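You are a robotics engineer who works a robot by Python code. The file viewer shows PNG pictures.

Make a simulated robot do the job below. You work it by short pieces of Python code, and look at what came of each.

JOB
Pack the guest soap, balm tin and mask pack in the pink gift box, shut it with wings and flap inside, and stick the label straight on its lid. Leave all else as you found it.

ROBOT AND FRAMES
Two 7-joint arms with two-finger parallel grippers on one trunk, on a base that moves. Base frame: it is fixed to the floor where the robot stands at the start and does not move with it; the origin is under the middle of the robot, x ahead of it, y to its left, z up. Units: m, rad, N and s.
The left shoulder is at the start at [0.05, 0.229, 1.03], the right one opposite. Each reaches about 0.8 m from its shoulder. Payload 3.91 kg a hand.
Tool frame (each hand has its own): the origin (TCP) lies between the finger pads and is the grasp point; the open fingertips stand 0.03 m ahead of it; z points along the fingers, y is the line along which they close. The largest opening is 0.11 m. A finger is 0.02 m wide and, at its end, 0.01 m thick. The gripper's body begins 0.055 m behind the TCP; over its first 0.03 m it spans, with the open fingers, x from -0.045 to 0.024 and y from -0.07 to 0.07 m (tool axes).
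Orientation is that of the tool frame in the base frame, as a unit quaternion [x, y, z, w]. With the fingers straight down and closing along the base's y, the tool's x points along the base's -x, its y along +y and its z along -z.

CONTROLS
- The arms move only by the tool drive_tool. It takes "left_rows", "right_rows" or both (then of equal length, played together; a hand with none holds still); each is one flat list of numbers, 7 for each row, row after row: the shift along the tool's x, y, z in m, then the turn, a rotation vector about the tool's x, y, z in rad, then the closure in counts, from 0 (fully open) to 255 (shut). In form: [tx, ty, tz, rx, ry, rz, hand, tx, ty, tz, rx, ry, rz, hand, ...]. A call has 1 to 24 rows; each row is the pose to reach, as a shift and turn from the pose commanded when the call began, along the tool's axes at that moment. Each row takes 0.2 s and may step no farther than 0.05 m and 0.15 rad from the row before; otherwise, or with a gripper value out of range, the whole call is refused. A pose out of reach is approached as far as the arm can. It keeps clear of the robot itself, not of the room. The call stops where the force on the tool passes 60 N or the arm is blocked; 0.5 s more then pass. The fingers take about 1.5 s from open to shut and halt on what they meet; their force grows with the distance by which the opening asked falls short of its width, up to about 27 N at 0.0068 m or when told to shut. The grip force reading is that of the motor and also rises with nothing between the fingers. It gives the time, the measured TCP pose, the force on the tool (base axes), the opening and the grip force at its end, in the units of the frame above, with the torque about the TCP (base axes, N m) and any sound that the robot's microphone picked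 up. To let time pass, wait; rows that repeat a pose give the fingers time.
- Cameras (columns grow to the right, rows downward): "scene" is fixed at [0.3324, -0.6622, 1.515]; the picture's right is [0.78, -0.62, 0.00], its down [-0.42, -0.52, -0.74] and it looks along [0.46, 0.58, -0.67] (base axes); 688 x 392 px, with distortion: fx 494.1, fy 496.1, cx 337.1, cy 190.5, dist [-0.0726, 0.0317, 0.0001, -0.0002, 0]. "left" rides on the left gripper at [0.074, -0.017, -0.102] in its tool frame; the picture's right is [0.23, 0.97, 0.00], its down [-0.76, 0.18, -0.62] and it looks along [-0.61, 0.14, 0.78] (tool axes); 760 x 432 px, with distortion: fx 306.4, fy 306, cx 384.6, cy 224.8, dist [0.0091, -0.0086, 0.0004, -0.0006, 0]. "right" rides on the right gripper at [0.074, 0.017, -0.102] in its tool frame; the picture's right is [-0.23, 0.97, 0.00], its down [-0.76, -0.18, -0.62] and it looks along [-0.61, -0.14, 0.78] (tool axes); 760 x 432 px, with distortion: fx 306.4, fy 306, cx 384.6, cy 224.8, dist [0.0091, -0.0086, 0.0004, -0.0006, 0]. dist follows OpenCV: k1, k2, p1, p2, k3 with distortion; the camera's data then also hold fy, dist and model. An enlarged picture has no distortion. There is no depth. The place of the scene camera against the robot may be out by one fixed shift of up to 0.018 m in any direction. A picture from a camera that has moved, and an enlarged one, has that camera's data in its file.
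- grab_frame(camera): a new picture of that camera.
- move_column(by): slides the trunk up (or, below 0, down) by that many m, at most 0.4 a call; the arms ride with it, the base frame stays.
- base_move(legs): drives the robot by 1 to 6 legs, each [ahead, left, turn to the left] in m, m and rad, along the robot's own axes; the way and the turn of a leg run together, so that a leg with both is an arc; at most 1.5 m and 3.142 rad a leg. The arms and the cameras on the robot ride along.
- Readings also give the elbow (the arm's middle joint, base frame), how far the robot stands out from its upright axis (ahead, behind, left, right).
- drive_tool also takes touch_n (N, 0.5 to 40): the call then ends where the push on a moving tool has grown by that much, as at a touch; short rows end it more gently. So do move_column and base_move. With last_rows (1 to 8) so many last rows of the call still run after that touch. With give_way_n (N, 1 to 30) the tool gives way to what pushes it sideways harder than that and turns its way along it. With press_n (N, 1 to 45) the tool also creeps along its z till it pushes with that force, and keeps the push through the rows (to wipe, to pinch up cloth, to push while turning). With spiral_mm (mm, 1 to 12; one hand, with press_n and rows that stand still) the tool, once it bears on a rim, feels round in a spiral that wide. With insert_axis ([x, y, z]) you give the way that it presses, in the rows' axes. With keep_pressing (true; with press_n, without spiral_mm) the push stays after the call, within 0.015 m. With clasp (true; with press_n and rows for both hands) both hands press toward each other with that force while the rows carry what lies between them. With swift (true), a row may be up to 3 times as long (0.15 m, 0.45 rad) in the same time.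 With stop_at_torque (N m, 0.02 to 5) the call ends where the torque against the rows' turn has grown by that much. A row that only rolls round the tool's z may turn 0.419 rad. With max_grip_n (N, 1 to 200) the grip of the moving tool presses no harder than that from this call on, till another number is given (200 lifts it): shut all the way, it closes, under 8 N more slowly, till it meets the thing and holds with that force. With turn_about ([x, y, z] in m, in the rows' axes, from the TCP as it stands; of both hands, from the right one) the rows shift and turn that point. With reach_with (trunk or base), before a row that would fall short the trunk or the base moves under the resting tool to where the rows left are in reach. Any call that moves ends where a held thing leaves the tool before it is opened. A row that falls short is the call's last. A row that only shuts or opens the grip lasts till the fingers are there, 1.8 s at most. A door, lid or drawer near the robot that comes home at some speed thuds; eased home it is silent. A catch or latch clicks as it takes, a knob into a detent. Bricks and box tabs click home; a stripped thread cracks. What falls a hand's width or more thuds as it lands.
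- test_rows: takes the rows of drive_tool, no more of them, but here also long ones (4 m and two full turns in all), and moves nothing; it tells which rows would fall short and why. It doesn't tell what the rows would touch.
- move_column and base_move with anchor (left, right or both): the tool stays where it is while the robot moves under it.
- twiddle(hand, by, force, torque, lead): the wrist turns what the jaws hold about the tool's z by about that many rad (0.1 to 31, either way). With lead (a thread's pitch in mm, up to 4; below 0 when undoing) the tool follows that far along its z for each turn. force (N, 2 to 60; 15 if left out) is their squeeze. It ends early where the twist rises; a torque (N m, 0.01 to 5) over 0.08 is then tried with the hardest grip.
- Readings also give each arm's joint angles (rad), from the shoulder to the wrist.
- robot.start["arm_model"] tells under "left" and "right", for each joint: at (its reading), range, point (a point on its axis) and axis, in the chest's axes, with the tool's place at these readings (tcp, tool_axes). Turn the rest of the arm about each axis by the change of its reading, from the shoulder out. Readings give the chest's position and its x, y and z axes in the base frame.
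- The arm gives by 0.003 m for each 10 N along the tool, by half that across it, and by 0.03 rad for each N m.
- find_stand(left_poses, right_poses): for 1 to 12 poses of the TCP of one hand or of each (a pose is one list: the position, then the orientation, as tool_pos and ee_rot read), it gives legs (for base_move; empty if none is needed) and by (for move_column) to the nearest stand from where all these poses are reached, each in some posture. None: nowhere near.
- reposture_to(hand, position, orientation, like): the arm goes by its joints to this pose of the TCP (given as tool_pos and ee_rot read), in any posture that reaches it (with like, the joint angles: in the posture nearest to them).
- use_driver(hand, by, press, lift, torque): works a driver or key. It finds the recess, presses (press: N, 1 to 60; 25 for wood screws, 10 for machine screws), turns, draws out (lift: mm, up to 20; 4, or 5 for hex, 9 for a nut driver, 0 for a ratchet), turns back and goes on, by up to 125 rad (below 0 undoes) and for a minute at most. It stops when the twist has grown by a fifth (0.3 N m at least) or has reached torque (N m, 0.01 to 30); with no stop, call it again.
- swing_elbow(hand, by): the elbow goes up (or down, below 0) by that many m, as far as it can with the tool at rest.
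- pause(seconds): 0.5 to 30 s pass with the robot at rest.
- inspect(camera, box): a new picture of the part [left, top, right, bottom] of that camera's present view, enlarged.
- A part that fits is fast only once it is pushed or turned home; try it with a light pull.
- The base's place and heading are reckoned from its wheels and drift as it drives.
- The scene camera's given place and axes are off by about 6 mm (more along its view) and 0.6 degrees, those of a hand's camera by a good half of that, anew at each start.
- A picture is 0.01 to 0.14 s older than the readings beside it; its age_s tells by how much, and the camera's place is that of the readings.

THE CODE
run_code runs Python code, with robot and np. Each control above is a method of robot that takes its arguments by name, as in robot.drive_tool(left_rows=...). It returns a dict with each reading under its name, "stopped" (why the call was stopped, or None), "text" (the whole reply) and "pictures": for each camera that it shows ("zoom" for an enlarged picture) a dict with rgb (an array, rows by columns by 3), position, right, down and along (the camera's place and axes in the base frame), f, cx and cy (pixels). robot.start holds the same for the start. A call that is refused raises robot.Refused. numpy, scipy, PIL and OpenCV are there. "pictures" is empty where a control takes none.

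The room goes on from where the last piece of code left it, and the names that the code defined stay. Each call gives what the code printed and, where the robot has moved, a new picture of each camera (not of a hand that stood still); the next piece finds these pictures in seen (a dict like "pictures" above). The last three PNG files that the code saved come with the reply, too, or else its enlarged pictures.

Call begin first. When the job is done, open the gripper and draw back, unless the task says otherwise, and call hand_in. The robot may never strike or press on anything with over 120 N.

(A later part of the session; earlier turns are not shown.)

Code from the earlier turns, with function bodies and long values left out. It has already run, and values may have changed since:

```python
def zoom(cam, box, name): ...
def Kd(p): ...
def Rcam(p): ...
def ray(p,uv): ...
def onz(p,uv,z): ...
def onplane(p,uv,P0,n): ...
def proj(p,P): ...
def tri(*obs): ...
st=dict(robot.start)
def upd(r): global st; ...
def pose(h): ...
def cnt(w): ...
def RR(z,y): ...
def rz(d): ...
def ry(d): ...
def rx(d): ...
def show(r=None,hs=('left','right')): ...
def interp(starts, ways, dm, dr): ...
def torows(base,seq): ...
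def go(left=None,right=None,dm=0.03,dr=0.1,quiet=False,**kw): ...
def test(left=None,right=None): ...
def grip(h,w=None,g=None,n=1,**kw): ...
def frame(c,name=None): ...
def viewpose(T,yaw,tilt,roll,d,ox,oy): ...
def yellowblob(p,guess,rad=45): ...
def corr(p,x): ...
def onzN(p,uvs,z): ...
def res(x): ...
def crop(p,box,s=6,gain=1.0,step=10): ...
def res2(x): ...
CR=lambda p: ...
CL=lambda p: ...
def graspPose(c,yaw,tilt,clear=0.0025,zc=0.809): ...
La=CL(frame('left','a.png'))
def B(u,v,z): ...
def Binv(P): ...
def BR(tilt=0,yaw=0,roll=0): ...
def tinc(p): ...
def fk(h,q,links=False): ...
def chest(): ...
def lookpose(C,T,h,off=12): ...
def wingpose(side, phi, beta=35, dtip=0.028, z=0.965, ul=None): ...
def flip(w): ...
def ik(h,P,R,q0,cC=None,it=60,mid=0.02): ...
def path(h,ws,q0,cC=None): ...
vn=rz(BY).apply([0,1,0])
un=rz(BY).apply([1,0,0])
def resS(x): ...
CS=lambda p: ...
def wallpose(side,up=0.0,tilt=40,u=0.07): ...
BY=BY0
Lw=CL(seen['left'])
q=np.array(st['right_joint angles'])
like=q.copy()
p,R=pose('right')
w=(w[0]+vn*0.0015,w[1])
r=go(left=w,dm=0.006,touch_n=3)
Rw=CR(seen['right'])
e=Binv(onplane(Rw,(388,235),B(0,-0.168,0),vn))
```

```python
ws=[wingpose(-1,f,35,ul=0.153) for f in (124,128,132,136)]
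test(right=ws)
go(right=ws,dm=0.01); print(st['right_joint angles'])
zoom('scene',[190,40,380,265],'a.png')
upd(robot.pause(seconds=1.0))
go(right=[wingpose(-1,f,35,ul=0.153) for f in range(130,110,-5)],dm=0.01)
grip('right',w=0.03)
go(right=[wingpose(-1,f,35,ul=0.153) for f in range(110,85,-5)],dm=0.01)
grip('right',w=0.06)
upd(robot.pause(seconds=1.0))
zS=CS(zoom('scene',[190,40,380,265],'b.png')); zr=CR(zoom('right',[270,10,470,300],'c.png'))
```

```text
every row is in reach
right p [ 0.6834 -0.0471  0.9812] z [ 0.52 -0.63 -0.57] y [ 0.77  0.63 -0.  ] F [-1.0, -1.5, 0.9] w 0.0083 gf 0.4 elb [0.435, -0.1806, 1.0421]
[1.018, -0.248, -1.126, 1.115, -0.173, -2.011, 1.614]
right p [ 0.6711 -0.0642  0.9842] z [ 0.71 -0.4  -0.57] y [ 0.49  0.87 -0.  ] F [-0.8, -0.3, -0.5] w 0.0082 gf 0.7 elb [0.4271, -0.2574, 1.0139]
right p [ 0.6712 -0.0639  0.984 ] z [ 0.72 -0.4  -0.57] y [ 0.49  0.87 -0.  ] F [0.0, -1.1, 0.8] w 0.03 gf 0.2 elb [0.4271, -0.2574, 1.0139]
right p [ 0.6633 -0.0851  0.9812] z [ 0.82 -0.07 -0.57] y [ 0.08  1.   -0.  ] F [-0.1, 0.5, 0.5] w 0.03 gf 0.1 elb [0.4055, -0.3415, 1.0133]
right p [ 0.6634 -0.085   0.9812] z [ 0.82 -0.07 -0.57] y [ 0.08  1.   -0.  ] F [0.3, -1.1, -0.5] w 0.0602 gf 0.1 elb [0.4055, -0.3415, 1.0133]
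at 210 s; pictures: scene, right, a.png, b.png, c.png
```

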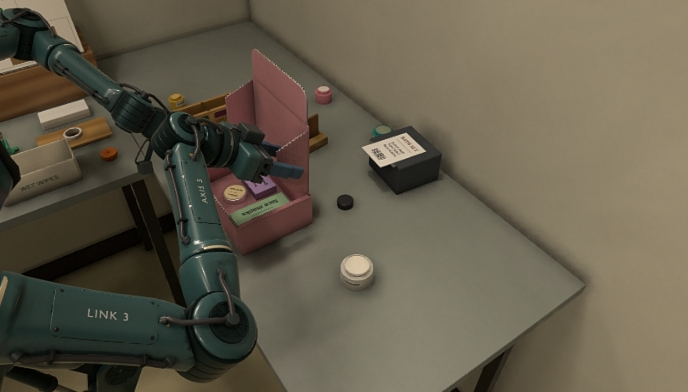

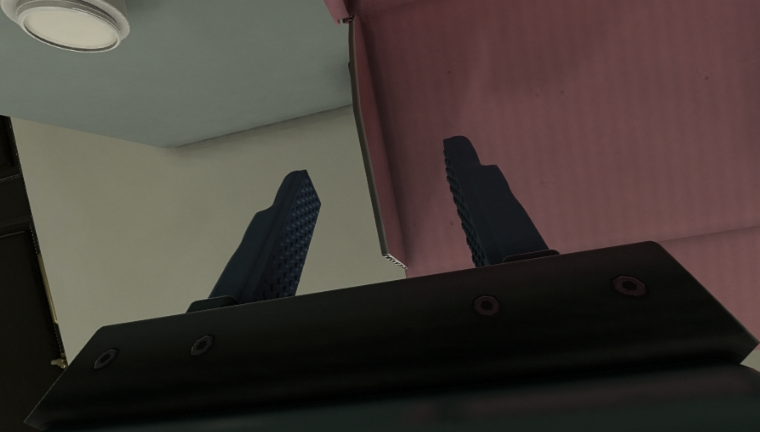

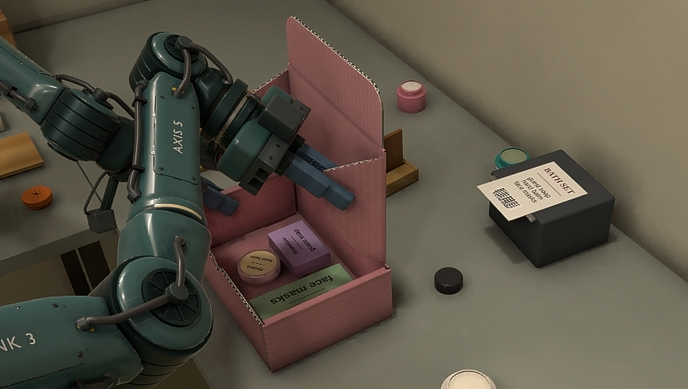

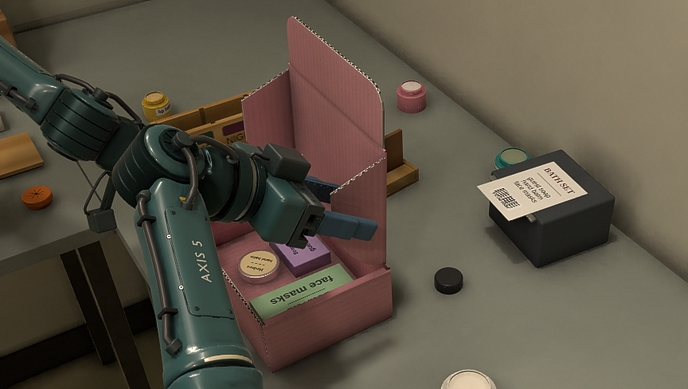

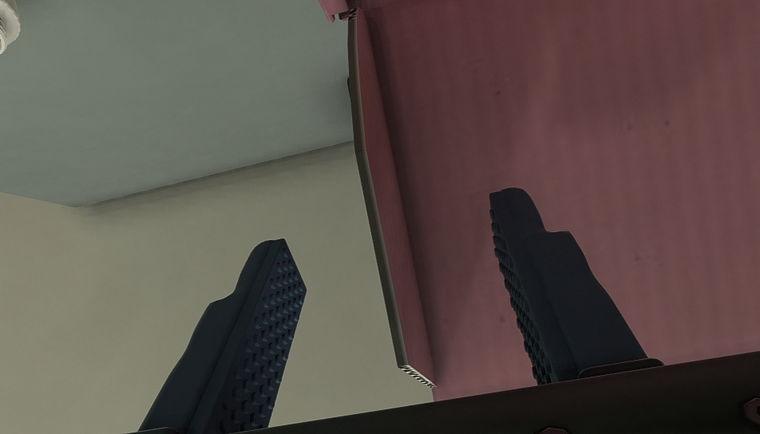

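```python
tip=tri((zr,(403,365)),(zS,(331,194))); root=tri((zr,(436,387)),(zS,(384,155)))
print(Binv(tip[0]),tip[1],Binv(root[0]),root[1]); d=Binv(tip[0])-Binv(root[0]); print(np.degrees(np.arctan2(-d[0],-d[1])),np.hypot(d[0],d[1]))
print('left tip',Binv(onplane(zS,(243,100),B(0,0.1068,0),vn)), Binv(onz(zS,(243,100),0.998)))
go(right=wingpose(-1,90,35,0.10),dm=0.015)
lp=lookpose(B(-0.12,-0.02,1.12),B(0.12,0,0.96),'right',22); print(lp[0])
test(right=lp)
```

```text
[ 0.0994 -0.1052  0.996 ] [0.0003, 0.0003] [ 0.1636 -0.1038  1.0165] [0.001, 0.001]
88.8064199895841 0.06426766637894361
left tip [0.1004 0.1068 0.9968] [0.0997 0.105  0.998 ]
right p [ 0.5915 -0.0813  0.982 ] z [ 0.82 -0.06 -0.57] y [0.08 1.   0.01] F [0.6, -0.4, -0.2] w 0.0602 gf 0.1 elb [0.3903, -0.3479, 0.991]
[0.57   0.0022 1.0776]
every row is in reach
at 211 s; pictures: scene, right
```

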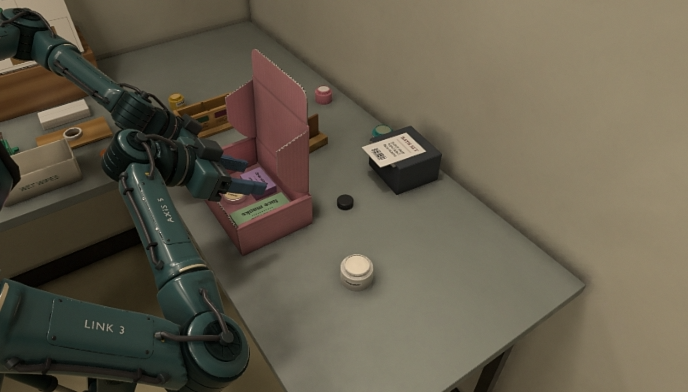

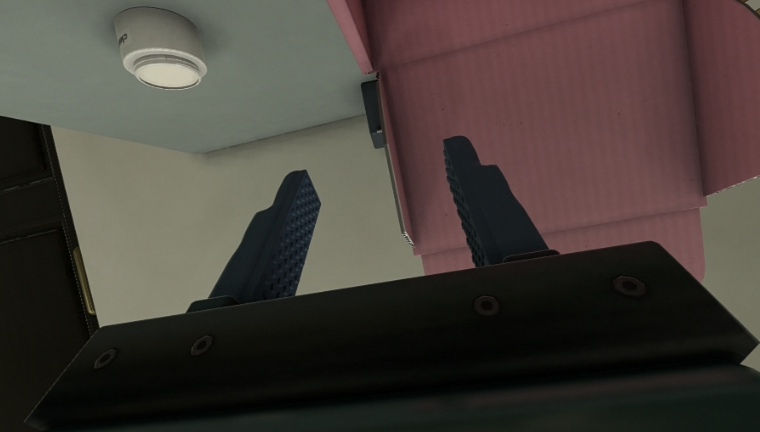

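```python
VC=0.104
go(right=wingpose(-1,90,35,0.028,ul=0.155),dm=0.015)
grip('right',w=0.007)
ws=[wingpose(-1,f,35,ul=0.155) for f in list(range(95,140,5))+[138]]
go(right=ws,dm=0.01); print(st['right_joint angles'])
zoom('scene',[190,40,380,265],'a.png')
upd(robot.pause(seconds=1.0))
go(right=[wingpose(-1,f,35,ul=0.155) for f in range(135,110,-5)],dm=0.01)
grip('right',w=0.03)
VC=0.107
go(right=[wingpose(-1,f,35,ul=0.153) for f in range(110,85,-5)],dm=0.01)
grip('right',w=0.06)
upd(robot.pause(seconds=1.0))
zS=CS(zoom('scene',[190,40,380,265],'b.png')); zr=CR(zoom('right',[270,10,470,300],'c.png'))
```

```text
right p [ 0.6644 -0.0823  0.9819] z [ 0.81 -0.07 -0.58] y [ 0.08  1.   -0.  ] F [0.2, -0.2, 0.3] w 0.0602 gf 0.0 elb [0.4076, -0.3374, 1.0071]
right p [ 0.6646 -0.0824  0.9817] z [ 0.81 -0.07 -0.58] y [ 0.08  1.   -0.  ] F [0.1, -0.4, 0.3] w 0.0075 gf 0.3 elb [0.4076, -0.3374, 1.0071]
right p [ 0.6872 -0.045   0.9824] z [ 0.5  -0.65 -0.57] y [ 0.79  0.61 -0.  ] F [0.1, -0.7, 0.7] w 0.008 gf 0.0 elb [0.4325, -0.1714, 1.0442]
[1.016, -0.288, -1.091, 1.045, -0.213, -1.997, 1.616]
right p [ 0.674  -0.0607  0.9805] z [ 0.71 -0.41 -0.57] y [0.5  0.87 0.  ] F [-0.3, -1.6, -0.4] w 0.0079 gf 0.6 elb [0.4238, -0.252, 1.0156]
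right p [ 0.6739 -0.0606  0.9805] z [ 0.71 -0.41 -0.57] y [0.5  0.87 0.  ] F [0.0, 0.2, 0.3] w 0.0303 gf 0.0 elb [0.4238, -0.252, 1.0156]
right p [ 0.6643 -0.0862  0.9837] z [ 0.81 -0.07 -0.58] y [ 0.08  1.   -0.  ] F [-0.1, -0.4, 0.5] w 0.0303 gf 0.1 elb [0.4065, -0.3445, 1.0086]
right p [ 0.6643 -0.0862  0.9838] z [ 0.81 -0.07 -0.58] y [ 0.08  1.   -0.  ] F [0.4, 0.6, -0.4] w 0.0596 gf 0.1 elb [0.4065, -0.3445, 1.0086]
at 224 s; pictures: scene, right, a.png, b.png, c.png
```

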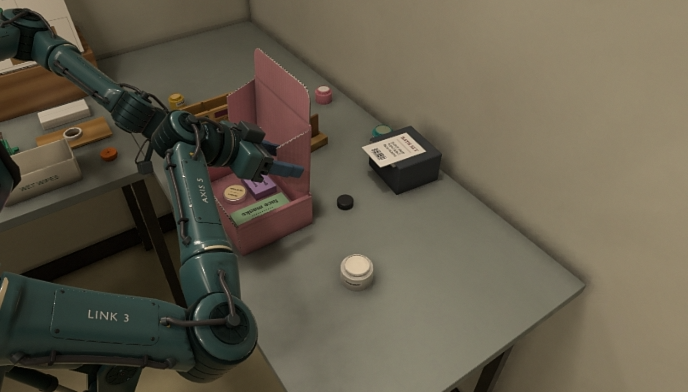

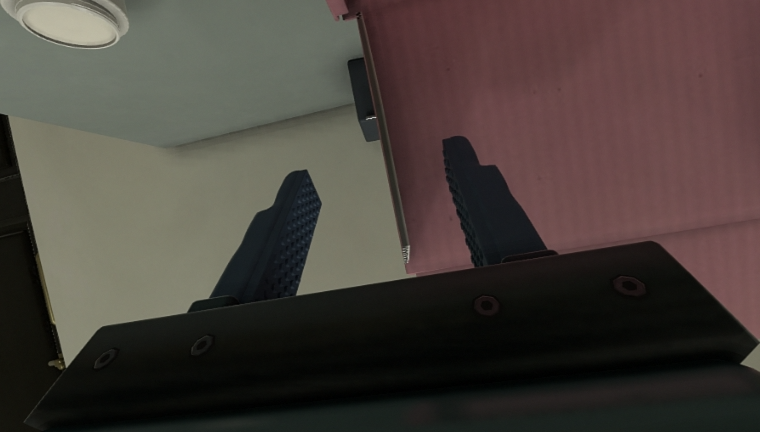

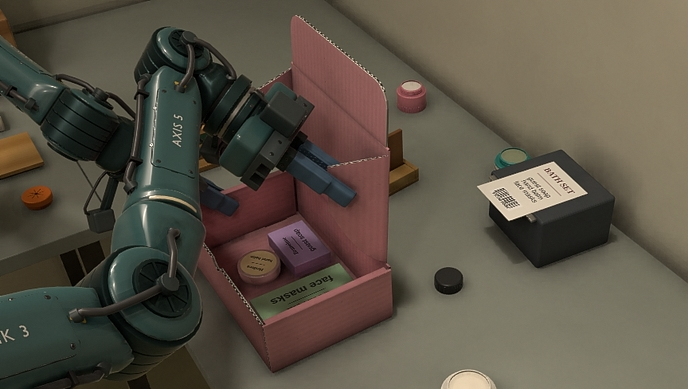

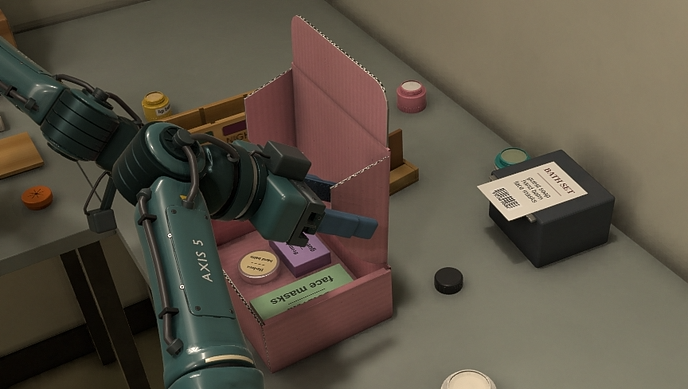

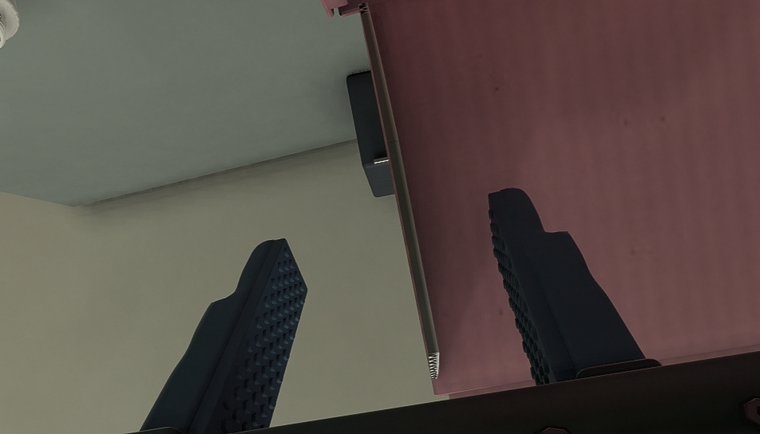

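```python
tip=tri((zr,(438,352)),(zS,(332,185))); root=tri((zr,(437,379)),(zS,(388,153)))
print(Binv(tip[0]),tip[1],Binv(root[0]),root[1]); d=Binv(tip[0])-Binv(root[0]); print(np.degrees(np.arctan2(-d[0],-d[1])),np.hypot(d[0],d[1]))
HU,HZ,LL=0.1525,0.878,0.146
def flappose(phi,th,gam,dtip=0.03,v=-0.01):
    t=np.radians(th);f=np.radians(th-phi);g=np.radians(gam)
    C=B(HU-LL*np.cos(t),v,HZ+LL*np.sin(t)); e=rz(BY).apply([-np.cos(f),0,np.sin(f)]); n=rz(BY).apply([-np.sin(f),0,-np.cos(f)])
    zt=-e*np.cos(g)+rz(BY).apply([0,1,0])*np.sin(g)
    return C+e*dtip-zt*0.03, RR(zt,n)
def fl(phi): return flappose(phi,97+max(0,phi-60)/60*5,45-25*min(1,phi/90))
go(right=wingpose(-1,90,35,0.11),dm=0.015)
pre=[(B(0.02,-0.12,1.10),BR(50,40),cnt(0.04)),flappose(0,97,45,0.10)]
print(pre[1][0])
test(right=pre+[fl(f) for f in range(0,130,10)])
q=path('right',pre+[fl(f) for f in range(0,130,20)],st['right_joint angles'])
```

```text
[ 0.1054 -0.0976  0.9987] [0.0013, 0.0013] [ 0.1682 -0.1045  1.0172] [0.0013, 0.0013]
96.26303472814244 0.06312258686606953
right p [ 0.579  -0.0782  0.9827] z [ 0.82 -0.06 -0.57] y [0.08 1.   0.01] F [-0.9, -0.8, -0.6] w 0.0596 gf 0.0 elb [0.3873, -0.3455, 0.9898]
[ 0.7544 -0.0168  1.1432]
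every row is in reach
   [ 1.29  0.69 -1.16  2.22  0.93 -1.25  0.79] 0.0 0.0 [ 0.4  -0.46  1.13]
   [ 1.6  -0.08 -0.97  0.4   1.77 -1.54 -1.01] 0.0 0.0 [ 0.48 -0.24  1.21]
   [ 1.43  0.01 -1.01  0.64  1.74 -1.43 -0.96] 0.0 0.0 [ 0.48 -0.27  1.16]
   [ 1.38  0.21 -1.14  1.16  1.54 -1.19 -0.8 ] 0.0 0.0 [ 0.47 -0.32  1.14]
   [ 1.37  0.32 -1.26  1.52  1.14 -1.03 -0.56] 0.0 0.0 [ 0.46 -0.36  1.14]
   [ 1.27  0.34 -1.32  1.74  0.57 -1.04 -0.33] 0.0 0.0 [ 0.45 -0.36  1.11]
   [ 1.05  0.29 -1.31  1.8  -0.01 -1.09 -0.27] 0.0 0.0 [ 0.43 -0.34  1.05]
   [ 0.81  0.24 -1.26  1.72 -0.59 -0.96 -0.21] 0.0 0.0 [ 0.39 -0.33  0.99]
   [ 0.7   0.19 -1.24  1.49 -1.25 -0.83  0.16] 0.0 0.0 [ 0.37 -0.31  0.96]
at 226 s; pictures: scene, right
```

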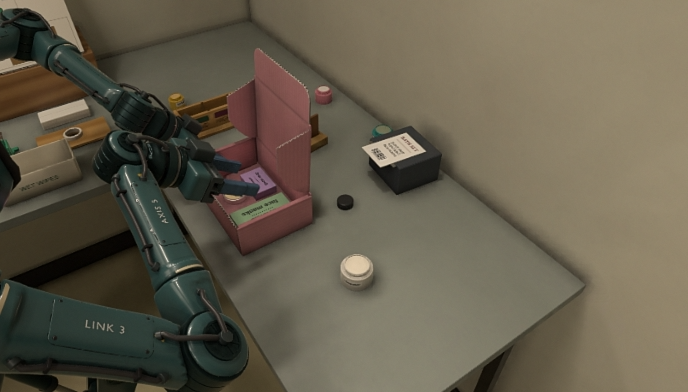

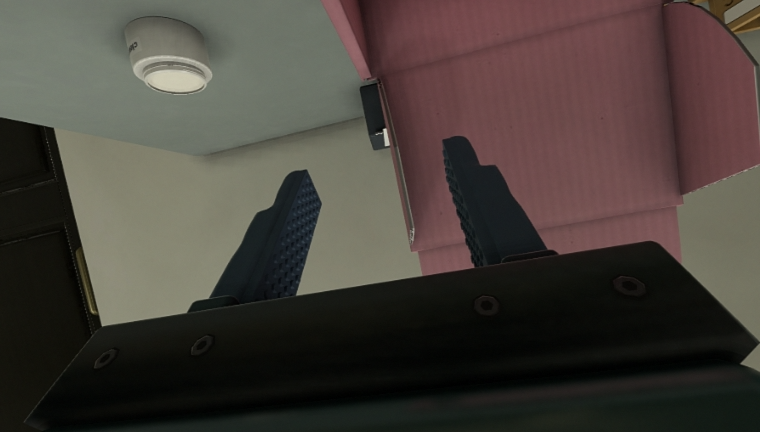

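```python
pre=[(B(0.0,-0.12,1.08),BR(55,10),cnt(0.04)),(B(0.06,-0.10,1.16),BR(50,45)),flappose(0,96.5,45,0.095)]
r=test(right=pre)
if 'every row' in r['text']: go(right=pre)
```

```text
every row is in reach
right p [ 0.7517 -0.0161  1.1387] z [-0.02  0.71 -0.7 ] y [-0.99  0.08  0.11] F [-0.9, -0.6, -0.2] w 0.0403 gf 0.1 elb [0.4793, -0.2371, 1.1938]
at 230 s; pictures: scene, right
```

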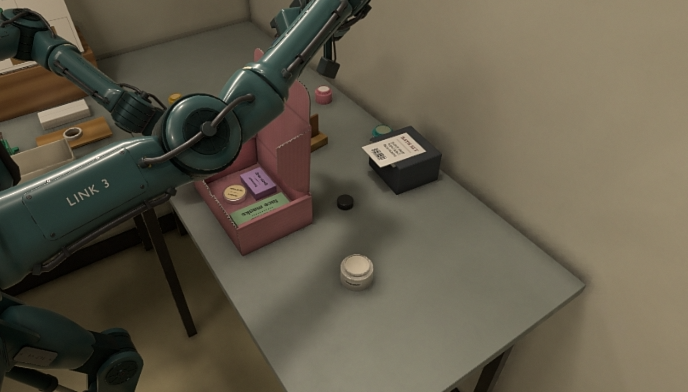

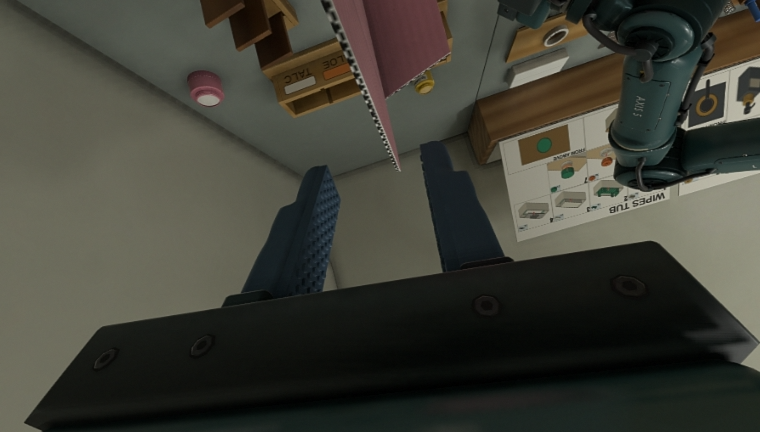

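```python
Rw=CR(seen['right'])
e=[Binv(onz(Rw,u,1.089)) for u in [(398,168),(327,2)]]; print(e)
def fl(phi): return flappose(phi,96.5+max(0,phi-60)/60*5,45-25*min(1,phi/90))
if abs(e[0][0]-0.176)<0.01:
    r=go(right=fl(0),dm=0.008,touch_n=3)
    if not r['stopped']:
        grip('right',w=0.008)
        go(right=[fl(f) for f in range(5,65,5)],dm=0.012); show(None,('left',))
        zS=CS(zoom('scene',[190,40,380,265],'a.png')); frame('left','b.png')
```

```text
[array([0.1731, 0.0774, 1.089 ]), array([ 0.174 , -0.0727,  1.089 ])]
right p [ 0.7471 -0.0166  1.0739] z [-0.02  0.71 -0.71] y [-0.99  0.08  0.11] F [-0.3, 0.0, 1.0] w 0.0403 gf 0.0 elb [0.4736, -0.2542, 1.1418]
right p [ 0.7471 -0.0168  1.0735] z [-0.02  0.71 -0.7 ] y [-0.99  0.08  0.11] F [-0.9, 0.4, 0.4] w 0.0105 gf 0.1 elb [0.4754, -0.2527, 1.1363]
right p [ 0.6908 -0.0047  1.0574] z [ 0.74  0.42 -0.52] y [-0.59  0.04 -0.81] F [-1.5, -1.6, 3.5] w 0.0093 gf 3.6 elb [0.4348, -0.3439, 1.0553]
left p [0.6287 0.1418 0.876 ] z [ 0.64 -0.05 -0.77] y [ 0.08  1.   -0.  ] F [2.4, 1.3, -0.4] w 0.0092 gf 15.8 elb [0.4072, 0.4221, 1.109]
at 238 s; pictures: scene, right, a.png, b.png
```

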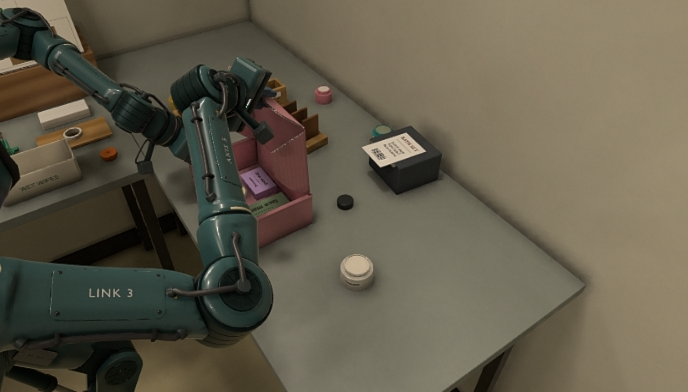

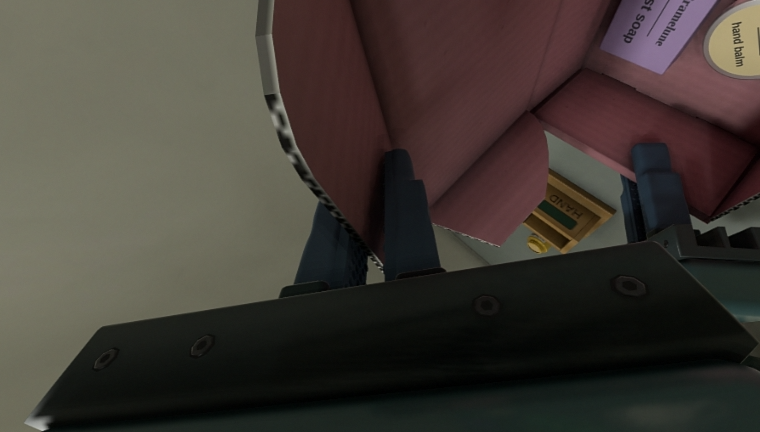

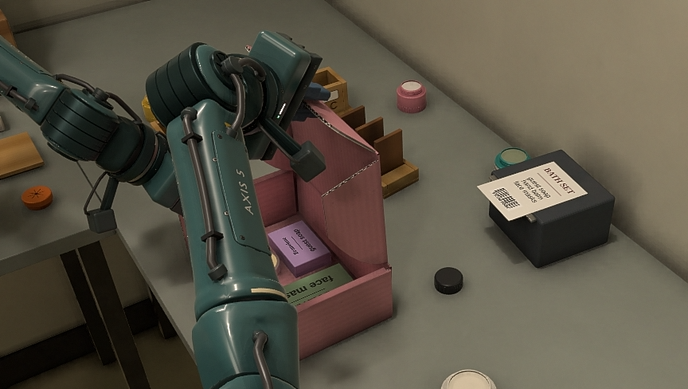

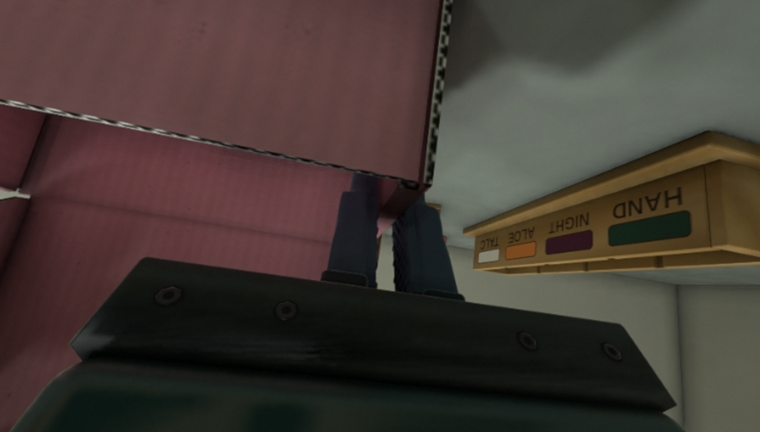

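```python
go(right=[fl(f) for f in range(65,105,5)],dm=0.012); show(None,('left',)); print(st['right_moment'])
zS=CS(zoom('scene',[190,40,380,265],'a.png'))
```

```text
STOPPED: stopped in row 7 (right hand): the held thing left the tool; the commanded pose is now the measured one
right p [0.6871 0.0002 1.0351] z [ 0.94  0.28 -0.19] y [-0.2   0.01 -0.98] F [-0.3, 0.9, 0.3] w 0.0087 gf 1.9 elb [0.4082, -0.3283, 1.0091]
left p [0.6287 0.1418 0.8761] z [ 0.64 -0.05 -0.77] y [ 0.08  1.   -0.  ] F [1.6, -0.5, 0.9] w 0.0092 gf 16.4 elb [0.4075, 0.4218, 1.1057]
[-0.02, 0.1, -0.02]
at 239 s; pictures: scene, right, a.png
```

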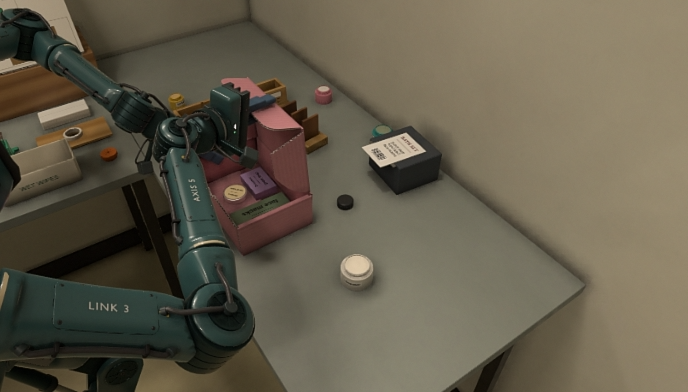

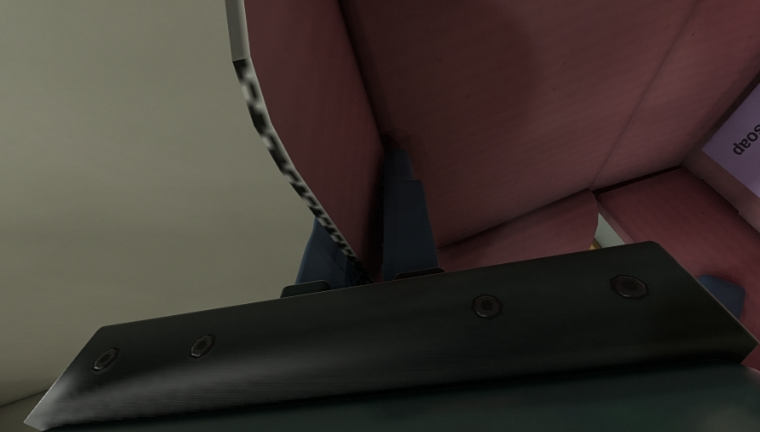

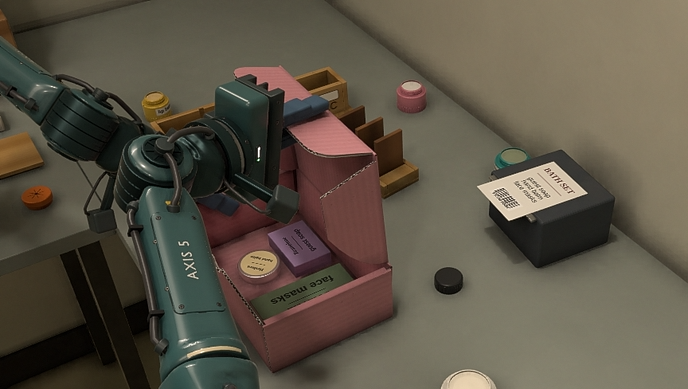

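```python
zS=CS(zoom('scene',[255,95,335,175],'a.png'))
p,R=pose('right'); print('tip',Binv(p+R.apply([0,0,0.03])))
```

```text
tip [ 0.1441 -0.0091  1.0294]
at 239 s; pictures: a.png
```

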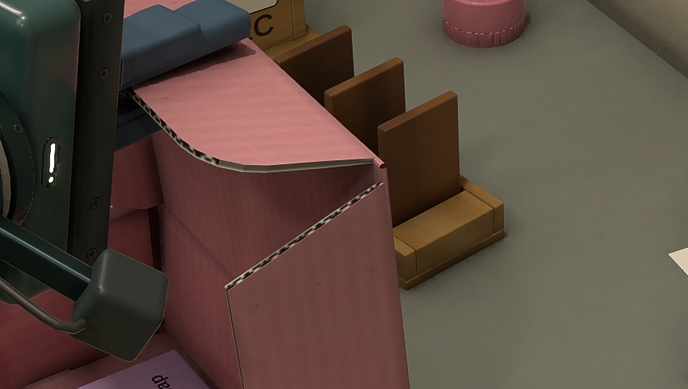

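```python
def onv(p,uv,v): return Binv(onplane(p,uv,B(0,v,0),rz(BY).apply([0,1,0])))
print('lidR',onv(zS,(383,166),-0.1055),'flap root',onv(zS,(372,161),-0.102),'flap side',onv(zS,(245,168),-0.102),'wing root',onv(zS,(381,184),-0.105),'wing tip',onv(zS,(227,288),-0.099))
```

```text
lidR [ 0.1527 -0.1055  1.0228] flap root [ 0.1503 -0.102   1.0238] flap side [ 0.1007 -0.102   1.0403] wing root [ 0.1518 -0.105   1.015 ] wing tip [ 0.0904 -0.099   0.9909]
at 239 s; pictures: none, as the robot has not moved
```

```python
def fl2(t): return flappose(80+34*t,90+9*t,20,0.0105)
ws=[fl2(t) for t in np.linspace(0,1,9)]
test(right=ws)
go(right=ws,dm=0.005); show(None,('left',)); print(st['right_moment'])
zS=CS(zoom('scene',[255,95,335,175],'a.png'))
```

```text
every row is in reach
right p [ 0.7091 -0.002   1.0153] z [0.93 0.27 0.25] y [ 0.26 -0.02 -0.96] F [-1.6, 0.1, 4.2] w 0.0082 gf 0.2 elb [0.384, -0.3164, 0.9769]
left p [0.6287 0.1417 0.8761] z [ 0.64 -0.05 -0.77] y [ 0.08  1.   -0.  ] F [0.9, -0.9, -0.3] w 0.0092 gf 16.3 elb [0.4062, 0.4201, 1.107]
[-0.01, 0.05, 0.02]
at 241 s; pictures: scene, right, a.png
```

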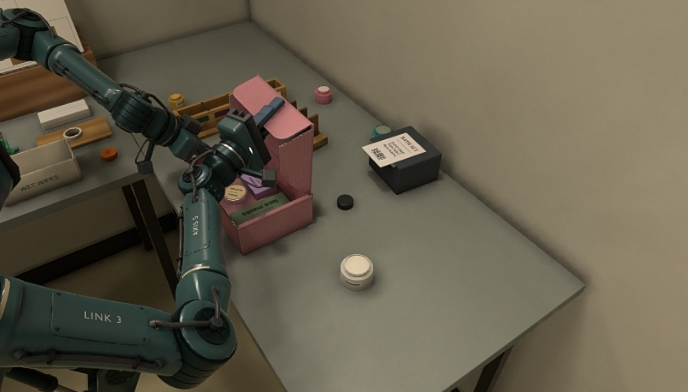

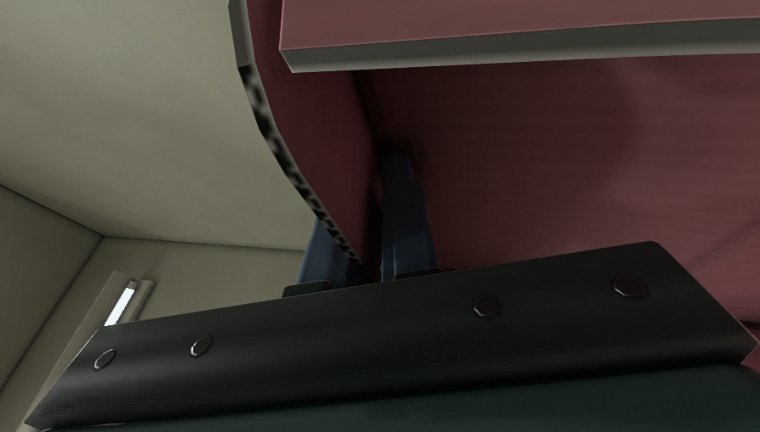

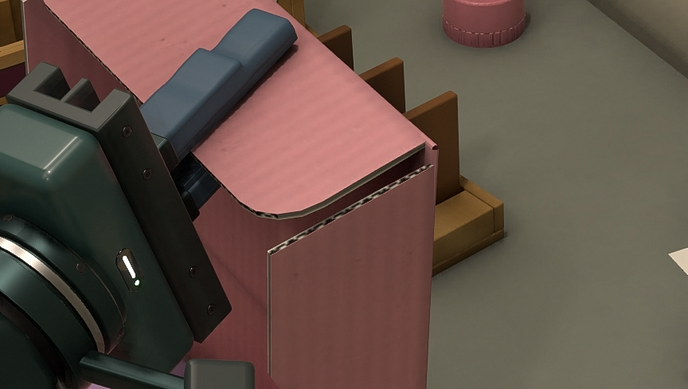

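```python
def angs(lidR,side):
    l=onv(zS,lidR,-0.1055); s_=onv(zS,side,-0.102); th=np.degrees(np.arctan2(l[2]-HZ,HU-l[0])); fd=np.degrees(np.arctan2(s_[2]-l[2],l[0]-s_[0])); print('lid',l,th,'flap dir',fd,'fold',th-fd)
angs((435,148),(279,217))
upd(robot.pause(seconds=1.0))
go(right=[fl2(t) for t in np.linspace(1,0.3,7)],dm=0.005)
grip('right',w=0.03)
p,R=pose('right'); go(right=(p-un*0.08+[0,0,0.005],R),dm=0.01)
upd(robot.pause(seconds=1.0))
zS=CS(zoom('scene',[255,95,335,175],'a.png'))
```

```text
lid [ 0.1745 -0.1055  1.0221] 98.67018816479316 flap dir -6.420895689229338 fold 105.0910838540225
right p [ 0.692  -0.0024  1.0226] z [ 0.96  0.26 -0.04] y [-0.04  0.   -1.  ] F [0.2, -0.1, 3.1] w 0.0083 gf 1.8 elb [0.391, -0.3268, 0.9882]
right p [ 0.6906 -0.0023  1.0219] z [ 0.96  0.26 -0.05] y [-0.05  0.01 -1.  ] F [0.4, -0.6, -0.1] w 0.0304 gf 0.1 elb [0.391, -0.3268, 0.9882]
right p [0.6118 0.0039 1.0261] z [ 0.96  0.26 -0.05] y [-0.05  0.01 -1.  ] F [0.7, 0.2, -0.1] w 0.0303 gf 0.0 elb [0.37, -0.3318, 0.9657]
at 248 s; pictures: scene, right, a.png
```

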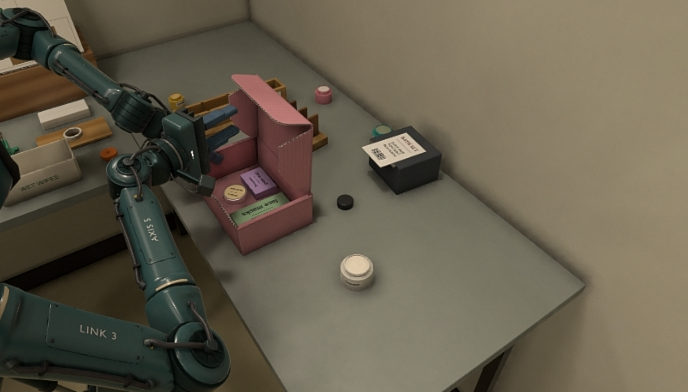

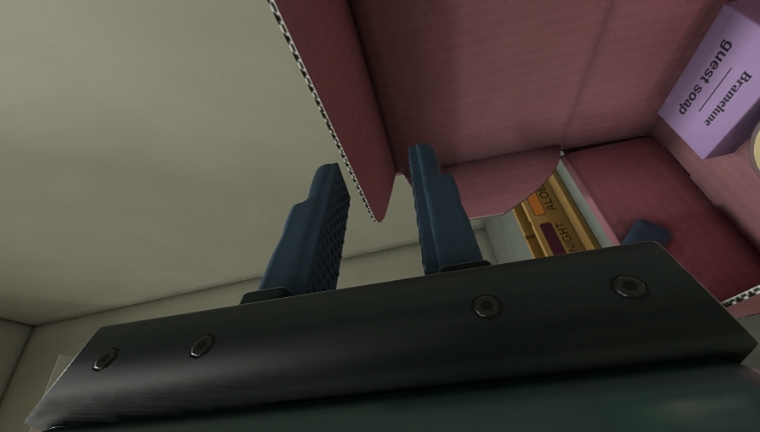

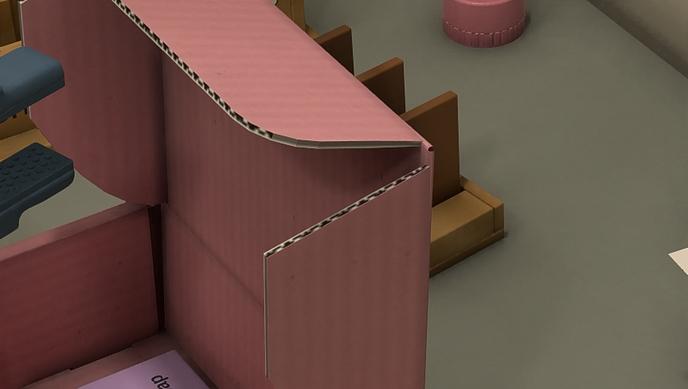

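```python
angs((431,149),(316,149))
def uz(u,z): return np.array([u,z])
def corner(th): t=np.radians(th); return uz(HU-LL*np.cos(t),HZ+LL*np.sin(t))
def handAB(PA,tau,w,v):
    t=np.radians(tau); y=uz(-np.cos(t),-np.sin(t)); z=uz(np.sin(t),-np.cos(t)); c=PA+y*w/2-z*0.03
    return B(c[0],v,c[1]),RR(rz(BY).apply([z[0],0,z[1]]),rz(BY).apply([y[0],0,y[1]])),cnt(w)
def lidpush(th,w=0.095,tau=10,v=0.04,s=0.124):
    t=np.radians(th); d=uz(-np.cos(t),np.sin(t)); n=uz(np.sin(t),np.cos(t))
    PA=uz(HU,HZ)+d*s+n*0.0015; y=uz(-np.cos(np.radians(tau)),-np.sin(np.radians(tau)))
    pen=(PA-(corner(th)+n*0.0015))@y
    if pen>0: PA=PA-y*pen
    return handAB(PA,tau,w,v)
def tuck(th,phi,w=0.052,v=0.04,d=0.04):
    t=np.radians(th);f=np.radians(th-phi); C=corner(th); e=uz(-np.cos(f),np.sin(f)); nf=uz(np.sin(f),np.cos(f))
    PB=C+e*d+nf*0.0015; l=uz(np.cos(t),-np.sin(t)); A0=C+uz(np.sin(t),np.cos(t))*0.0015
    b=(A0-PB)@l; a=-b+np.sqrt(b*b-((A0-PB)@(A0-PB)-w*w)); PA=A0+l*a; D=PA-PB
    return handAB(PA,np.degrees(np.arctan2(D[1],D[0])),w,v)
grip('left',w=0.035)
p,R=pose('left')
lp=lookpose(B(-0.02,0.33,1.06),B(0.09,0.05,0.92),'left',20); print(lp[0])
go(left=[(p+[-0.025,0,0.05],R),(B(-0.02,0.19,0.99),BR(45,-20)),lp],dm=0.02)
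p0=lidpush(104)
pre=[(B(0.0,0.0,1.10),pose('right')[1],cnt(0.095)),(p0[0]+[-0.03,0,0.09],p0[1]),(p0[0]+[0,0,0.07],p0[1]),p0]
test(right=pre+[lidpush(t) for t in (90,75,60,45,38)]+[tuck(38,73),tuck(34,90),tuck(30,108),tuck(20,106)])
```

```text
lid [ 0.1728 -0.1055  1.0223] 98.00334871555302 flap dir 18.818430754096354 fold 79.18491796145666
left p [0.6287 0.1419 0.876 ] z [ 0.64 -0.05 -0.77] y [ 0.08  1.   -0.  ] F [0.3, 0.2, -0.2] w 0.035 gf 0.1 elb [0.4064, 0.4204, 1.1057]
[0.6313 0.2455 1.0403]
left p [0.6308 0.2444 1.0403] z [ 0.2  -0.68 -0.7 ] y [ 0.96  0.29 -0.01] F [0.5, -0.5, 0.1] w 0.035 gf 0.0 elb [0.3161, 0.4914, 1.186]
right hand would fall short: row 3 (row 3: joint 2 at its end (1 is at the shoulder); short by 0.009 m and 0.0 rad; another posture of the arm reaches the last pose; with reach_with the robot looks for a place from which the rows are in reach)
at 253 s; pictures: scene, left
```

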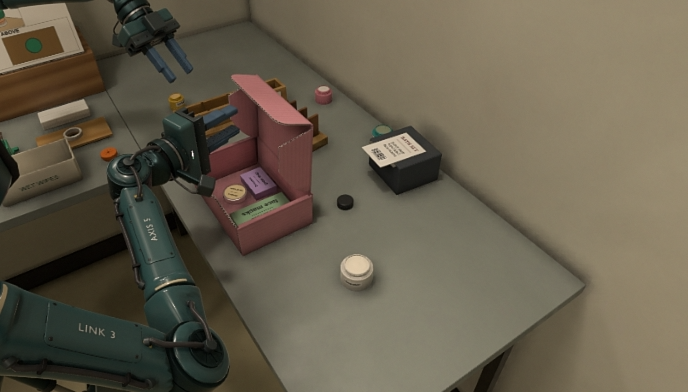

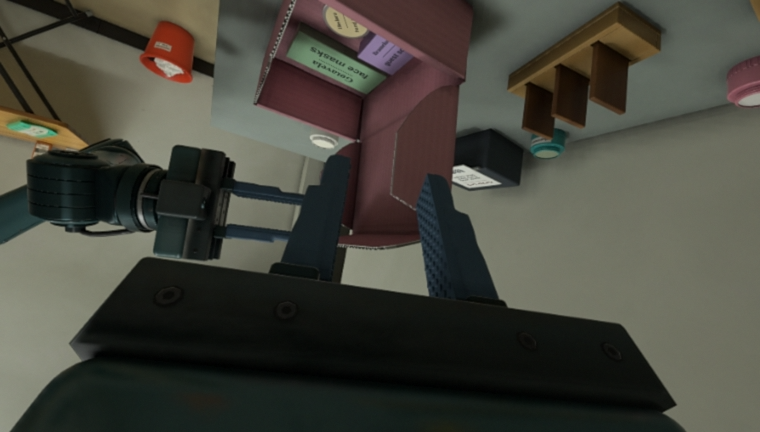

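```python
grip('left',g=0)
p0=lidpush(103,tau=22,v=0.03)
pre=[(B(0.02,0.0,1.10),pose('right')[1],cnt(0.095)),(p0[0]+[-0.04,0,0.08],p0[1]),(p0[0]+[0,0,0.055],p0[1]),p0]
r=test(right=pre+[lidpush(t,tau=10+12*max(0,(t-60)/43),v=0.03) for t in (90,75,60,45,38)]+[tuck(38,79),tuck(34,90),tuck(30,108),tuck(20,106)])
if 'every row' in r['text']: go(right=pre,dm=0.02)
```

```text
left p [0.6306 0.2441 1.0403] z [ 0.2  -0.68 -0.71] y [ 0.96  0.29 -0.  ] F [-0.6, 1.2, -0.2] w 0.1096 gf 0.1 elb [0.3146, 0.4923, 1.1842]
every row is in reach
right p [0.7116 0.0492 1.0128] z [ 0.37 -0.03 -0.93] y [-0.92  0.07 -0.37] F [-1.0, 0.3, -0.2] w 0.0943 gf 0.1 elb [0.4635, -0.1801, 1.1247]
at 259 s; pictures: scene, right, left
```

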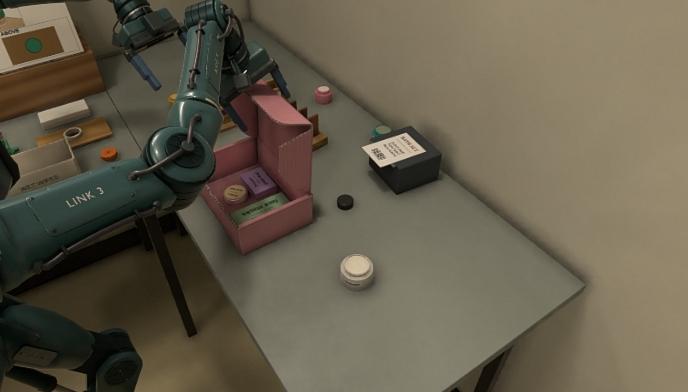

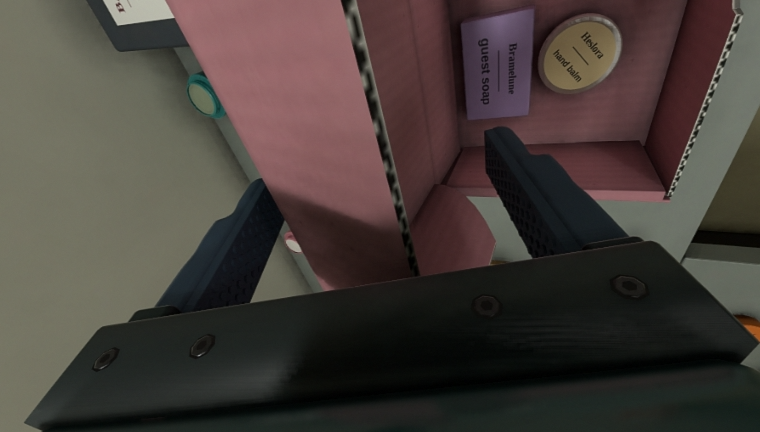

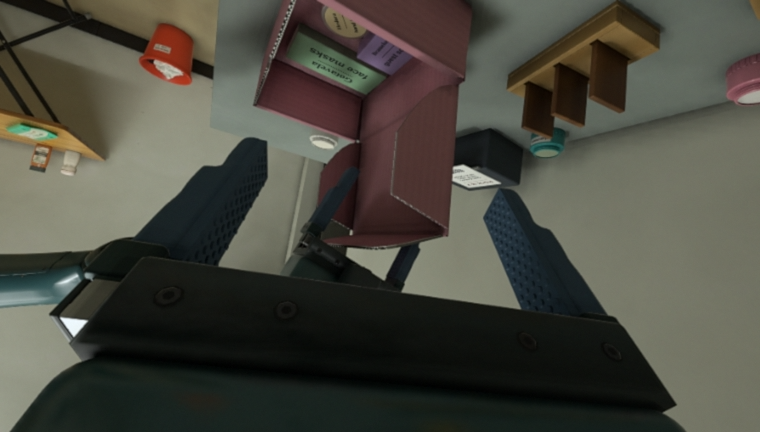

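```python
def lp_(t): return lidpush(t,tau=10+12*max(0,(t-60)/43),v=0.03)
go(right=[lp_(t) for t in np.arange(100,64,-2.5)],dm=0.01)
frame('left','a.png'); zS=CS(zoom('scene',[180,90,340,260],'b.png'))
```

```text
right p [0.6227 0.0546 1.0108] z [ 0.2  -0.02 -0.98] y [-0.98  0.08 -0.2 ] F [1.3, 1.7, 1.4] w 0.0945 gf 0.3 elb [0.4654, -0.2063, 1.1211]
at 262 s; pictures: scene, right, a.png, b.png
```

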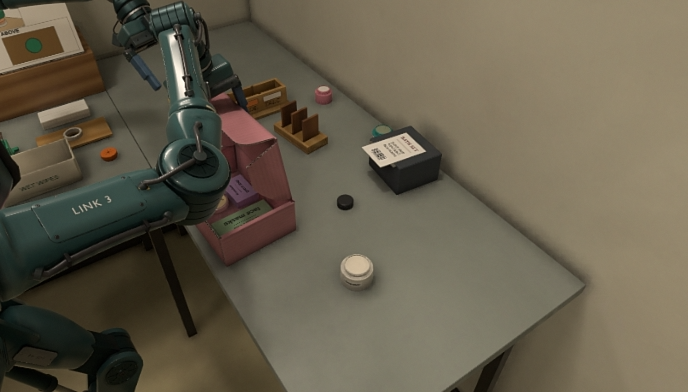

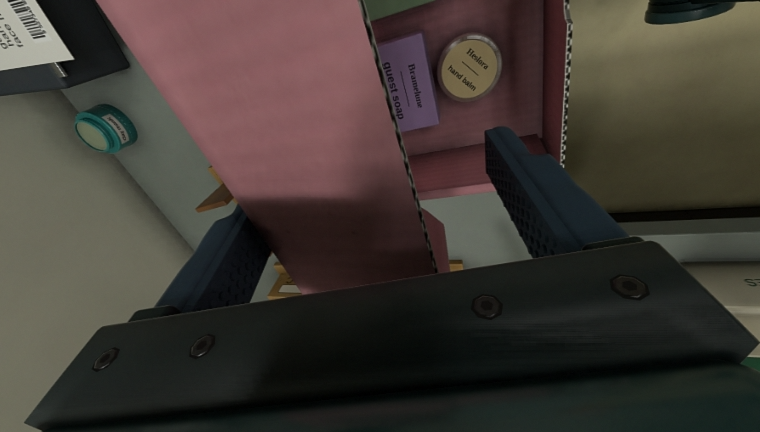

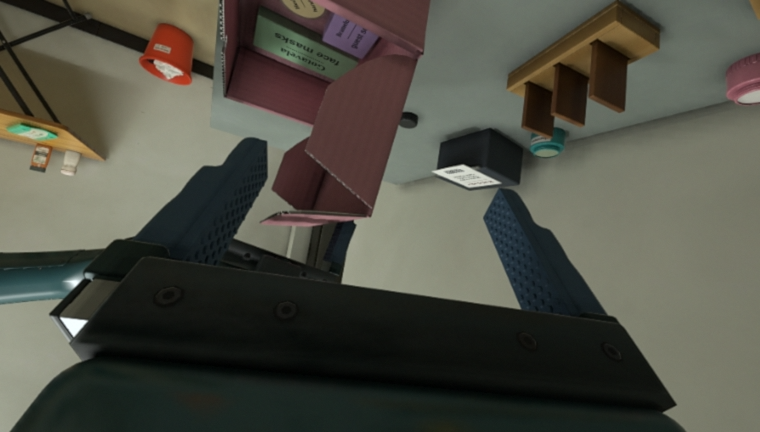

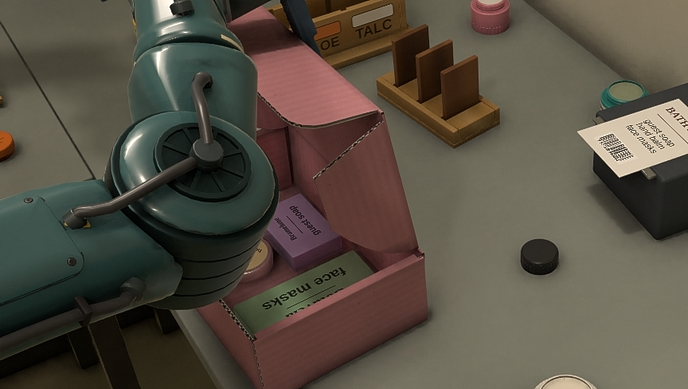

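```python
FR=Binv(onz(zS,(252,339),0.8765)); BRt=Binv(onz(zS,(424,254),0.8765)); print(FR,BRt,np.degrees(np.arctan2(*(BRt-FR)[1::-1])))
Rw=CR(seen['right']); print('FL',Binv(onz(Rw,(565,168),0.8765)),'notch',Binv(onz(Rw,(568,15),0.8765)))
print('edge',Binv(onz(zS,(172,312),0.8)),Binv(onz(zS,(222,388),0.8)))
def frontstop(u,v=0.03,z=0.84,tilt=50,yaw=0):
    R=BR(tilt,yaw); return B(u-0.0064,v,z)-R.apply([0,0,0.03]),R,cnt(0.09)
w=[(B(-0.08,0.22,1.0),BR(45,-30),cnt(0.09)),(frontstop(-0.07,0.06)[0]+[0,0,0.06],BR(50,-10)),frontstop(-0.06)]
test(left=w+[frontstop(0)])
q=path('left',w+[frontstop(0)],st['left_joint angles'])
```

```text
[-0.0364 -0.1234  0.8765] [ 0.1207 -0.115   0.8765] 3.0680679464588945
FL [-0.0486  0.0996  0.8765] notch [-0.0389  0.0012  0.8765]
edge [-0.0631  0.0172  0.8   ] [-0.0607 -0.0883  0.8   ]
left hand would fall short: row 2, 3, 4 (row 2: joint 4 at its end (1 is at the shoulder); short by 0.157 m and 0.314 rad; another posture of the arm reaches the last pose; with reach_with the robot looks for a place from which the rows are in reach)
   [ 1.03  1.84 -1.36  2.46  1.2  -0.49  0.28] 0.0 0.0 [0.18 0.51 1.23]
   [ 0.52  0.95 -1.34  2.51 -0.14 -1.45  1.32] 0.02 0.05 [0.32 0.43 1.02]
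   [ 0.07  0.59 -1.03  2.32 -0.43 -1.45  1.13] 0.0 0.0 [0.25 0.36 0.93]
   [ 0.09  0.47 -0.83  2.19 -0.32 -1.35  0.95] 0.0 0.0 [0.25 0.32 0.91]
at 262 s; pictures: scene
```

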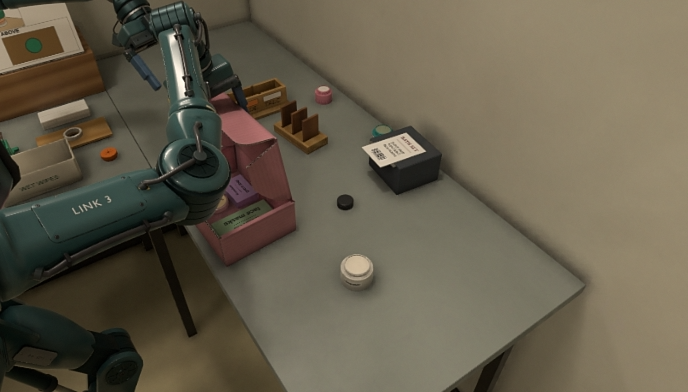

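```python
print('tub',[onz(La,u,0.88) for u in [(444,64),(483,128),(616,40)]])
def frontstop(u,v=0.03,z=0.84,tilt=50,yaw=0):
    R=BR(tilt,yaw); return B(u-0.01*np.cos(np.radians(tilt)),v,z)-R.apply([0,0,0.03]),R,cnt(0.09)
w=[(B(-0.05,0.24,1.0),BR(30,-35),cnt(0.09)),frontstop(-0.075,0.17,0.92,25,-10),frontstop(-0.07,0.06,0.90,25,0),frontstop(-0.058,0.03,0.845,25,2)]
r=test(left=w+[frontstop(0,tilt=42)])
q=path('left',w+[frontstop(0,tilt=42)],st['left_joint angles'])
```

```text
tub [array([0.3989, 0.3051, 0.88  ]), array([0.4064, 0.3972, 0.88  ]), array([0.2522, 0.4111, 0.88  ])]
left hand would fall short: row 2, 3 (row 2: joint 4 at its end (1 is at the shoulder); short by 0.007 m and 0.035 rad; another posture of the arm reaches the last pose; with reach_with the robot looks for a place from which the rows are in reach)
   [ 1.19  1.64 -1.31  2.26  1.51 -0.94  0.02] 0.0 0.0 [0.23 0.51 1.2 ]
   [ 0.94  1.41 -1.27  2.51  0.88 -1.22  1.03] 0.007 0.02 [0.29 0.5  1.16]
   [ 1.18  0.84 -1.6   2.46  0.72 -1.59  1.61] 0.0 0.0 [0.43 0.4  1.11]
   [ 1.02  0.7  -1.62  2.29  0.56 -1.58  1.64] 0.0 0.0 [0.43 0.37 1.06]
   [ 0.71  0.69 -1.39  2.19  0.09 -1.5   1.43] 0.0 0.0 [0.38 0.37 1.  ]
at 262 s; pictures: scene
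```

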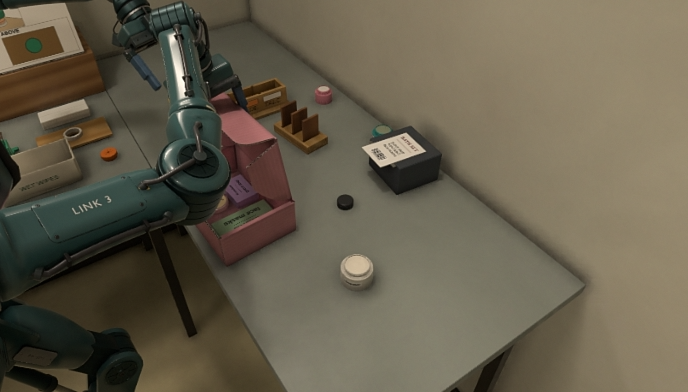

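```python
w=[(B(-0.04,0.24,0.98),BR(28,-30),cnt(0.09)),frontstop(-0.066,0.19,0.875,23,-5),frontstop(-0.066,0.08,0.865,23,0),frontstop(-0.058,0.03,0.845,25,2)]
r=test(left=w)
if 'every row' in r['text']: go(left=w,dm=0.02)
```

```text
every row is in reach
left p [0.4959 0.0633 0.8728] z [ 0.42 -0.02 -0.91] y [0.04 1.   0.  ] F [-0.4, 0.5, 0.7] w 0.0905 gf 0.0 elb [0.4469, 0.3627, 1.0881]
at 267 s; pictures: scene, left
```

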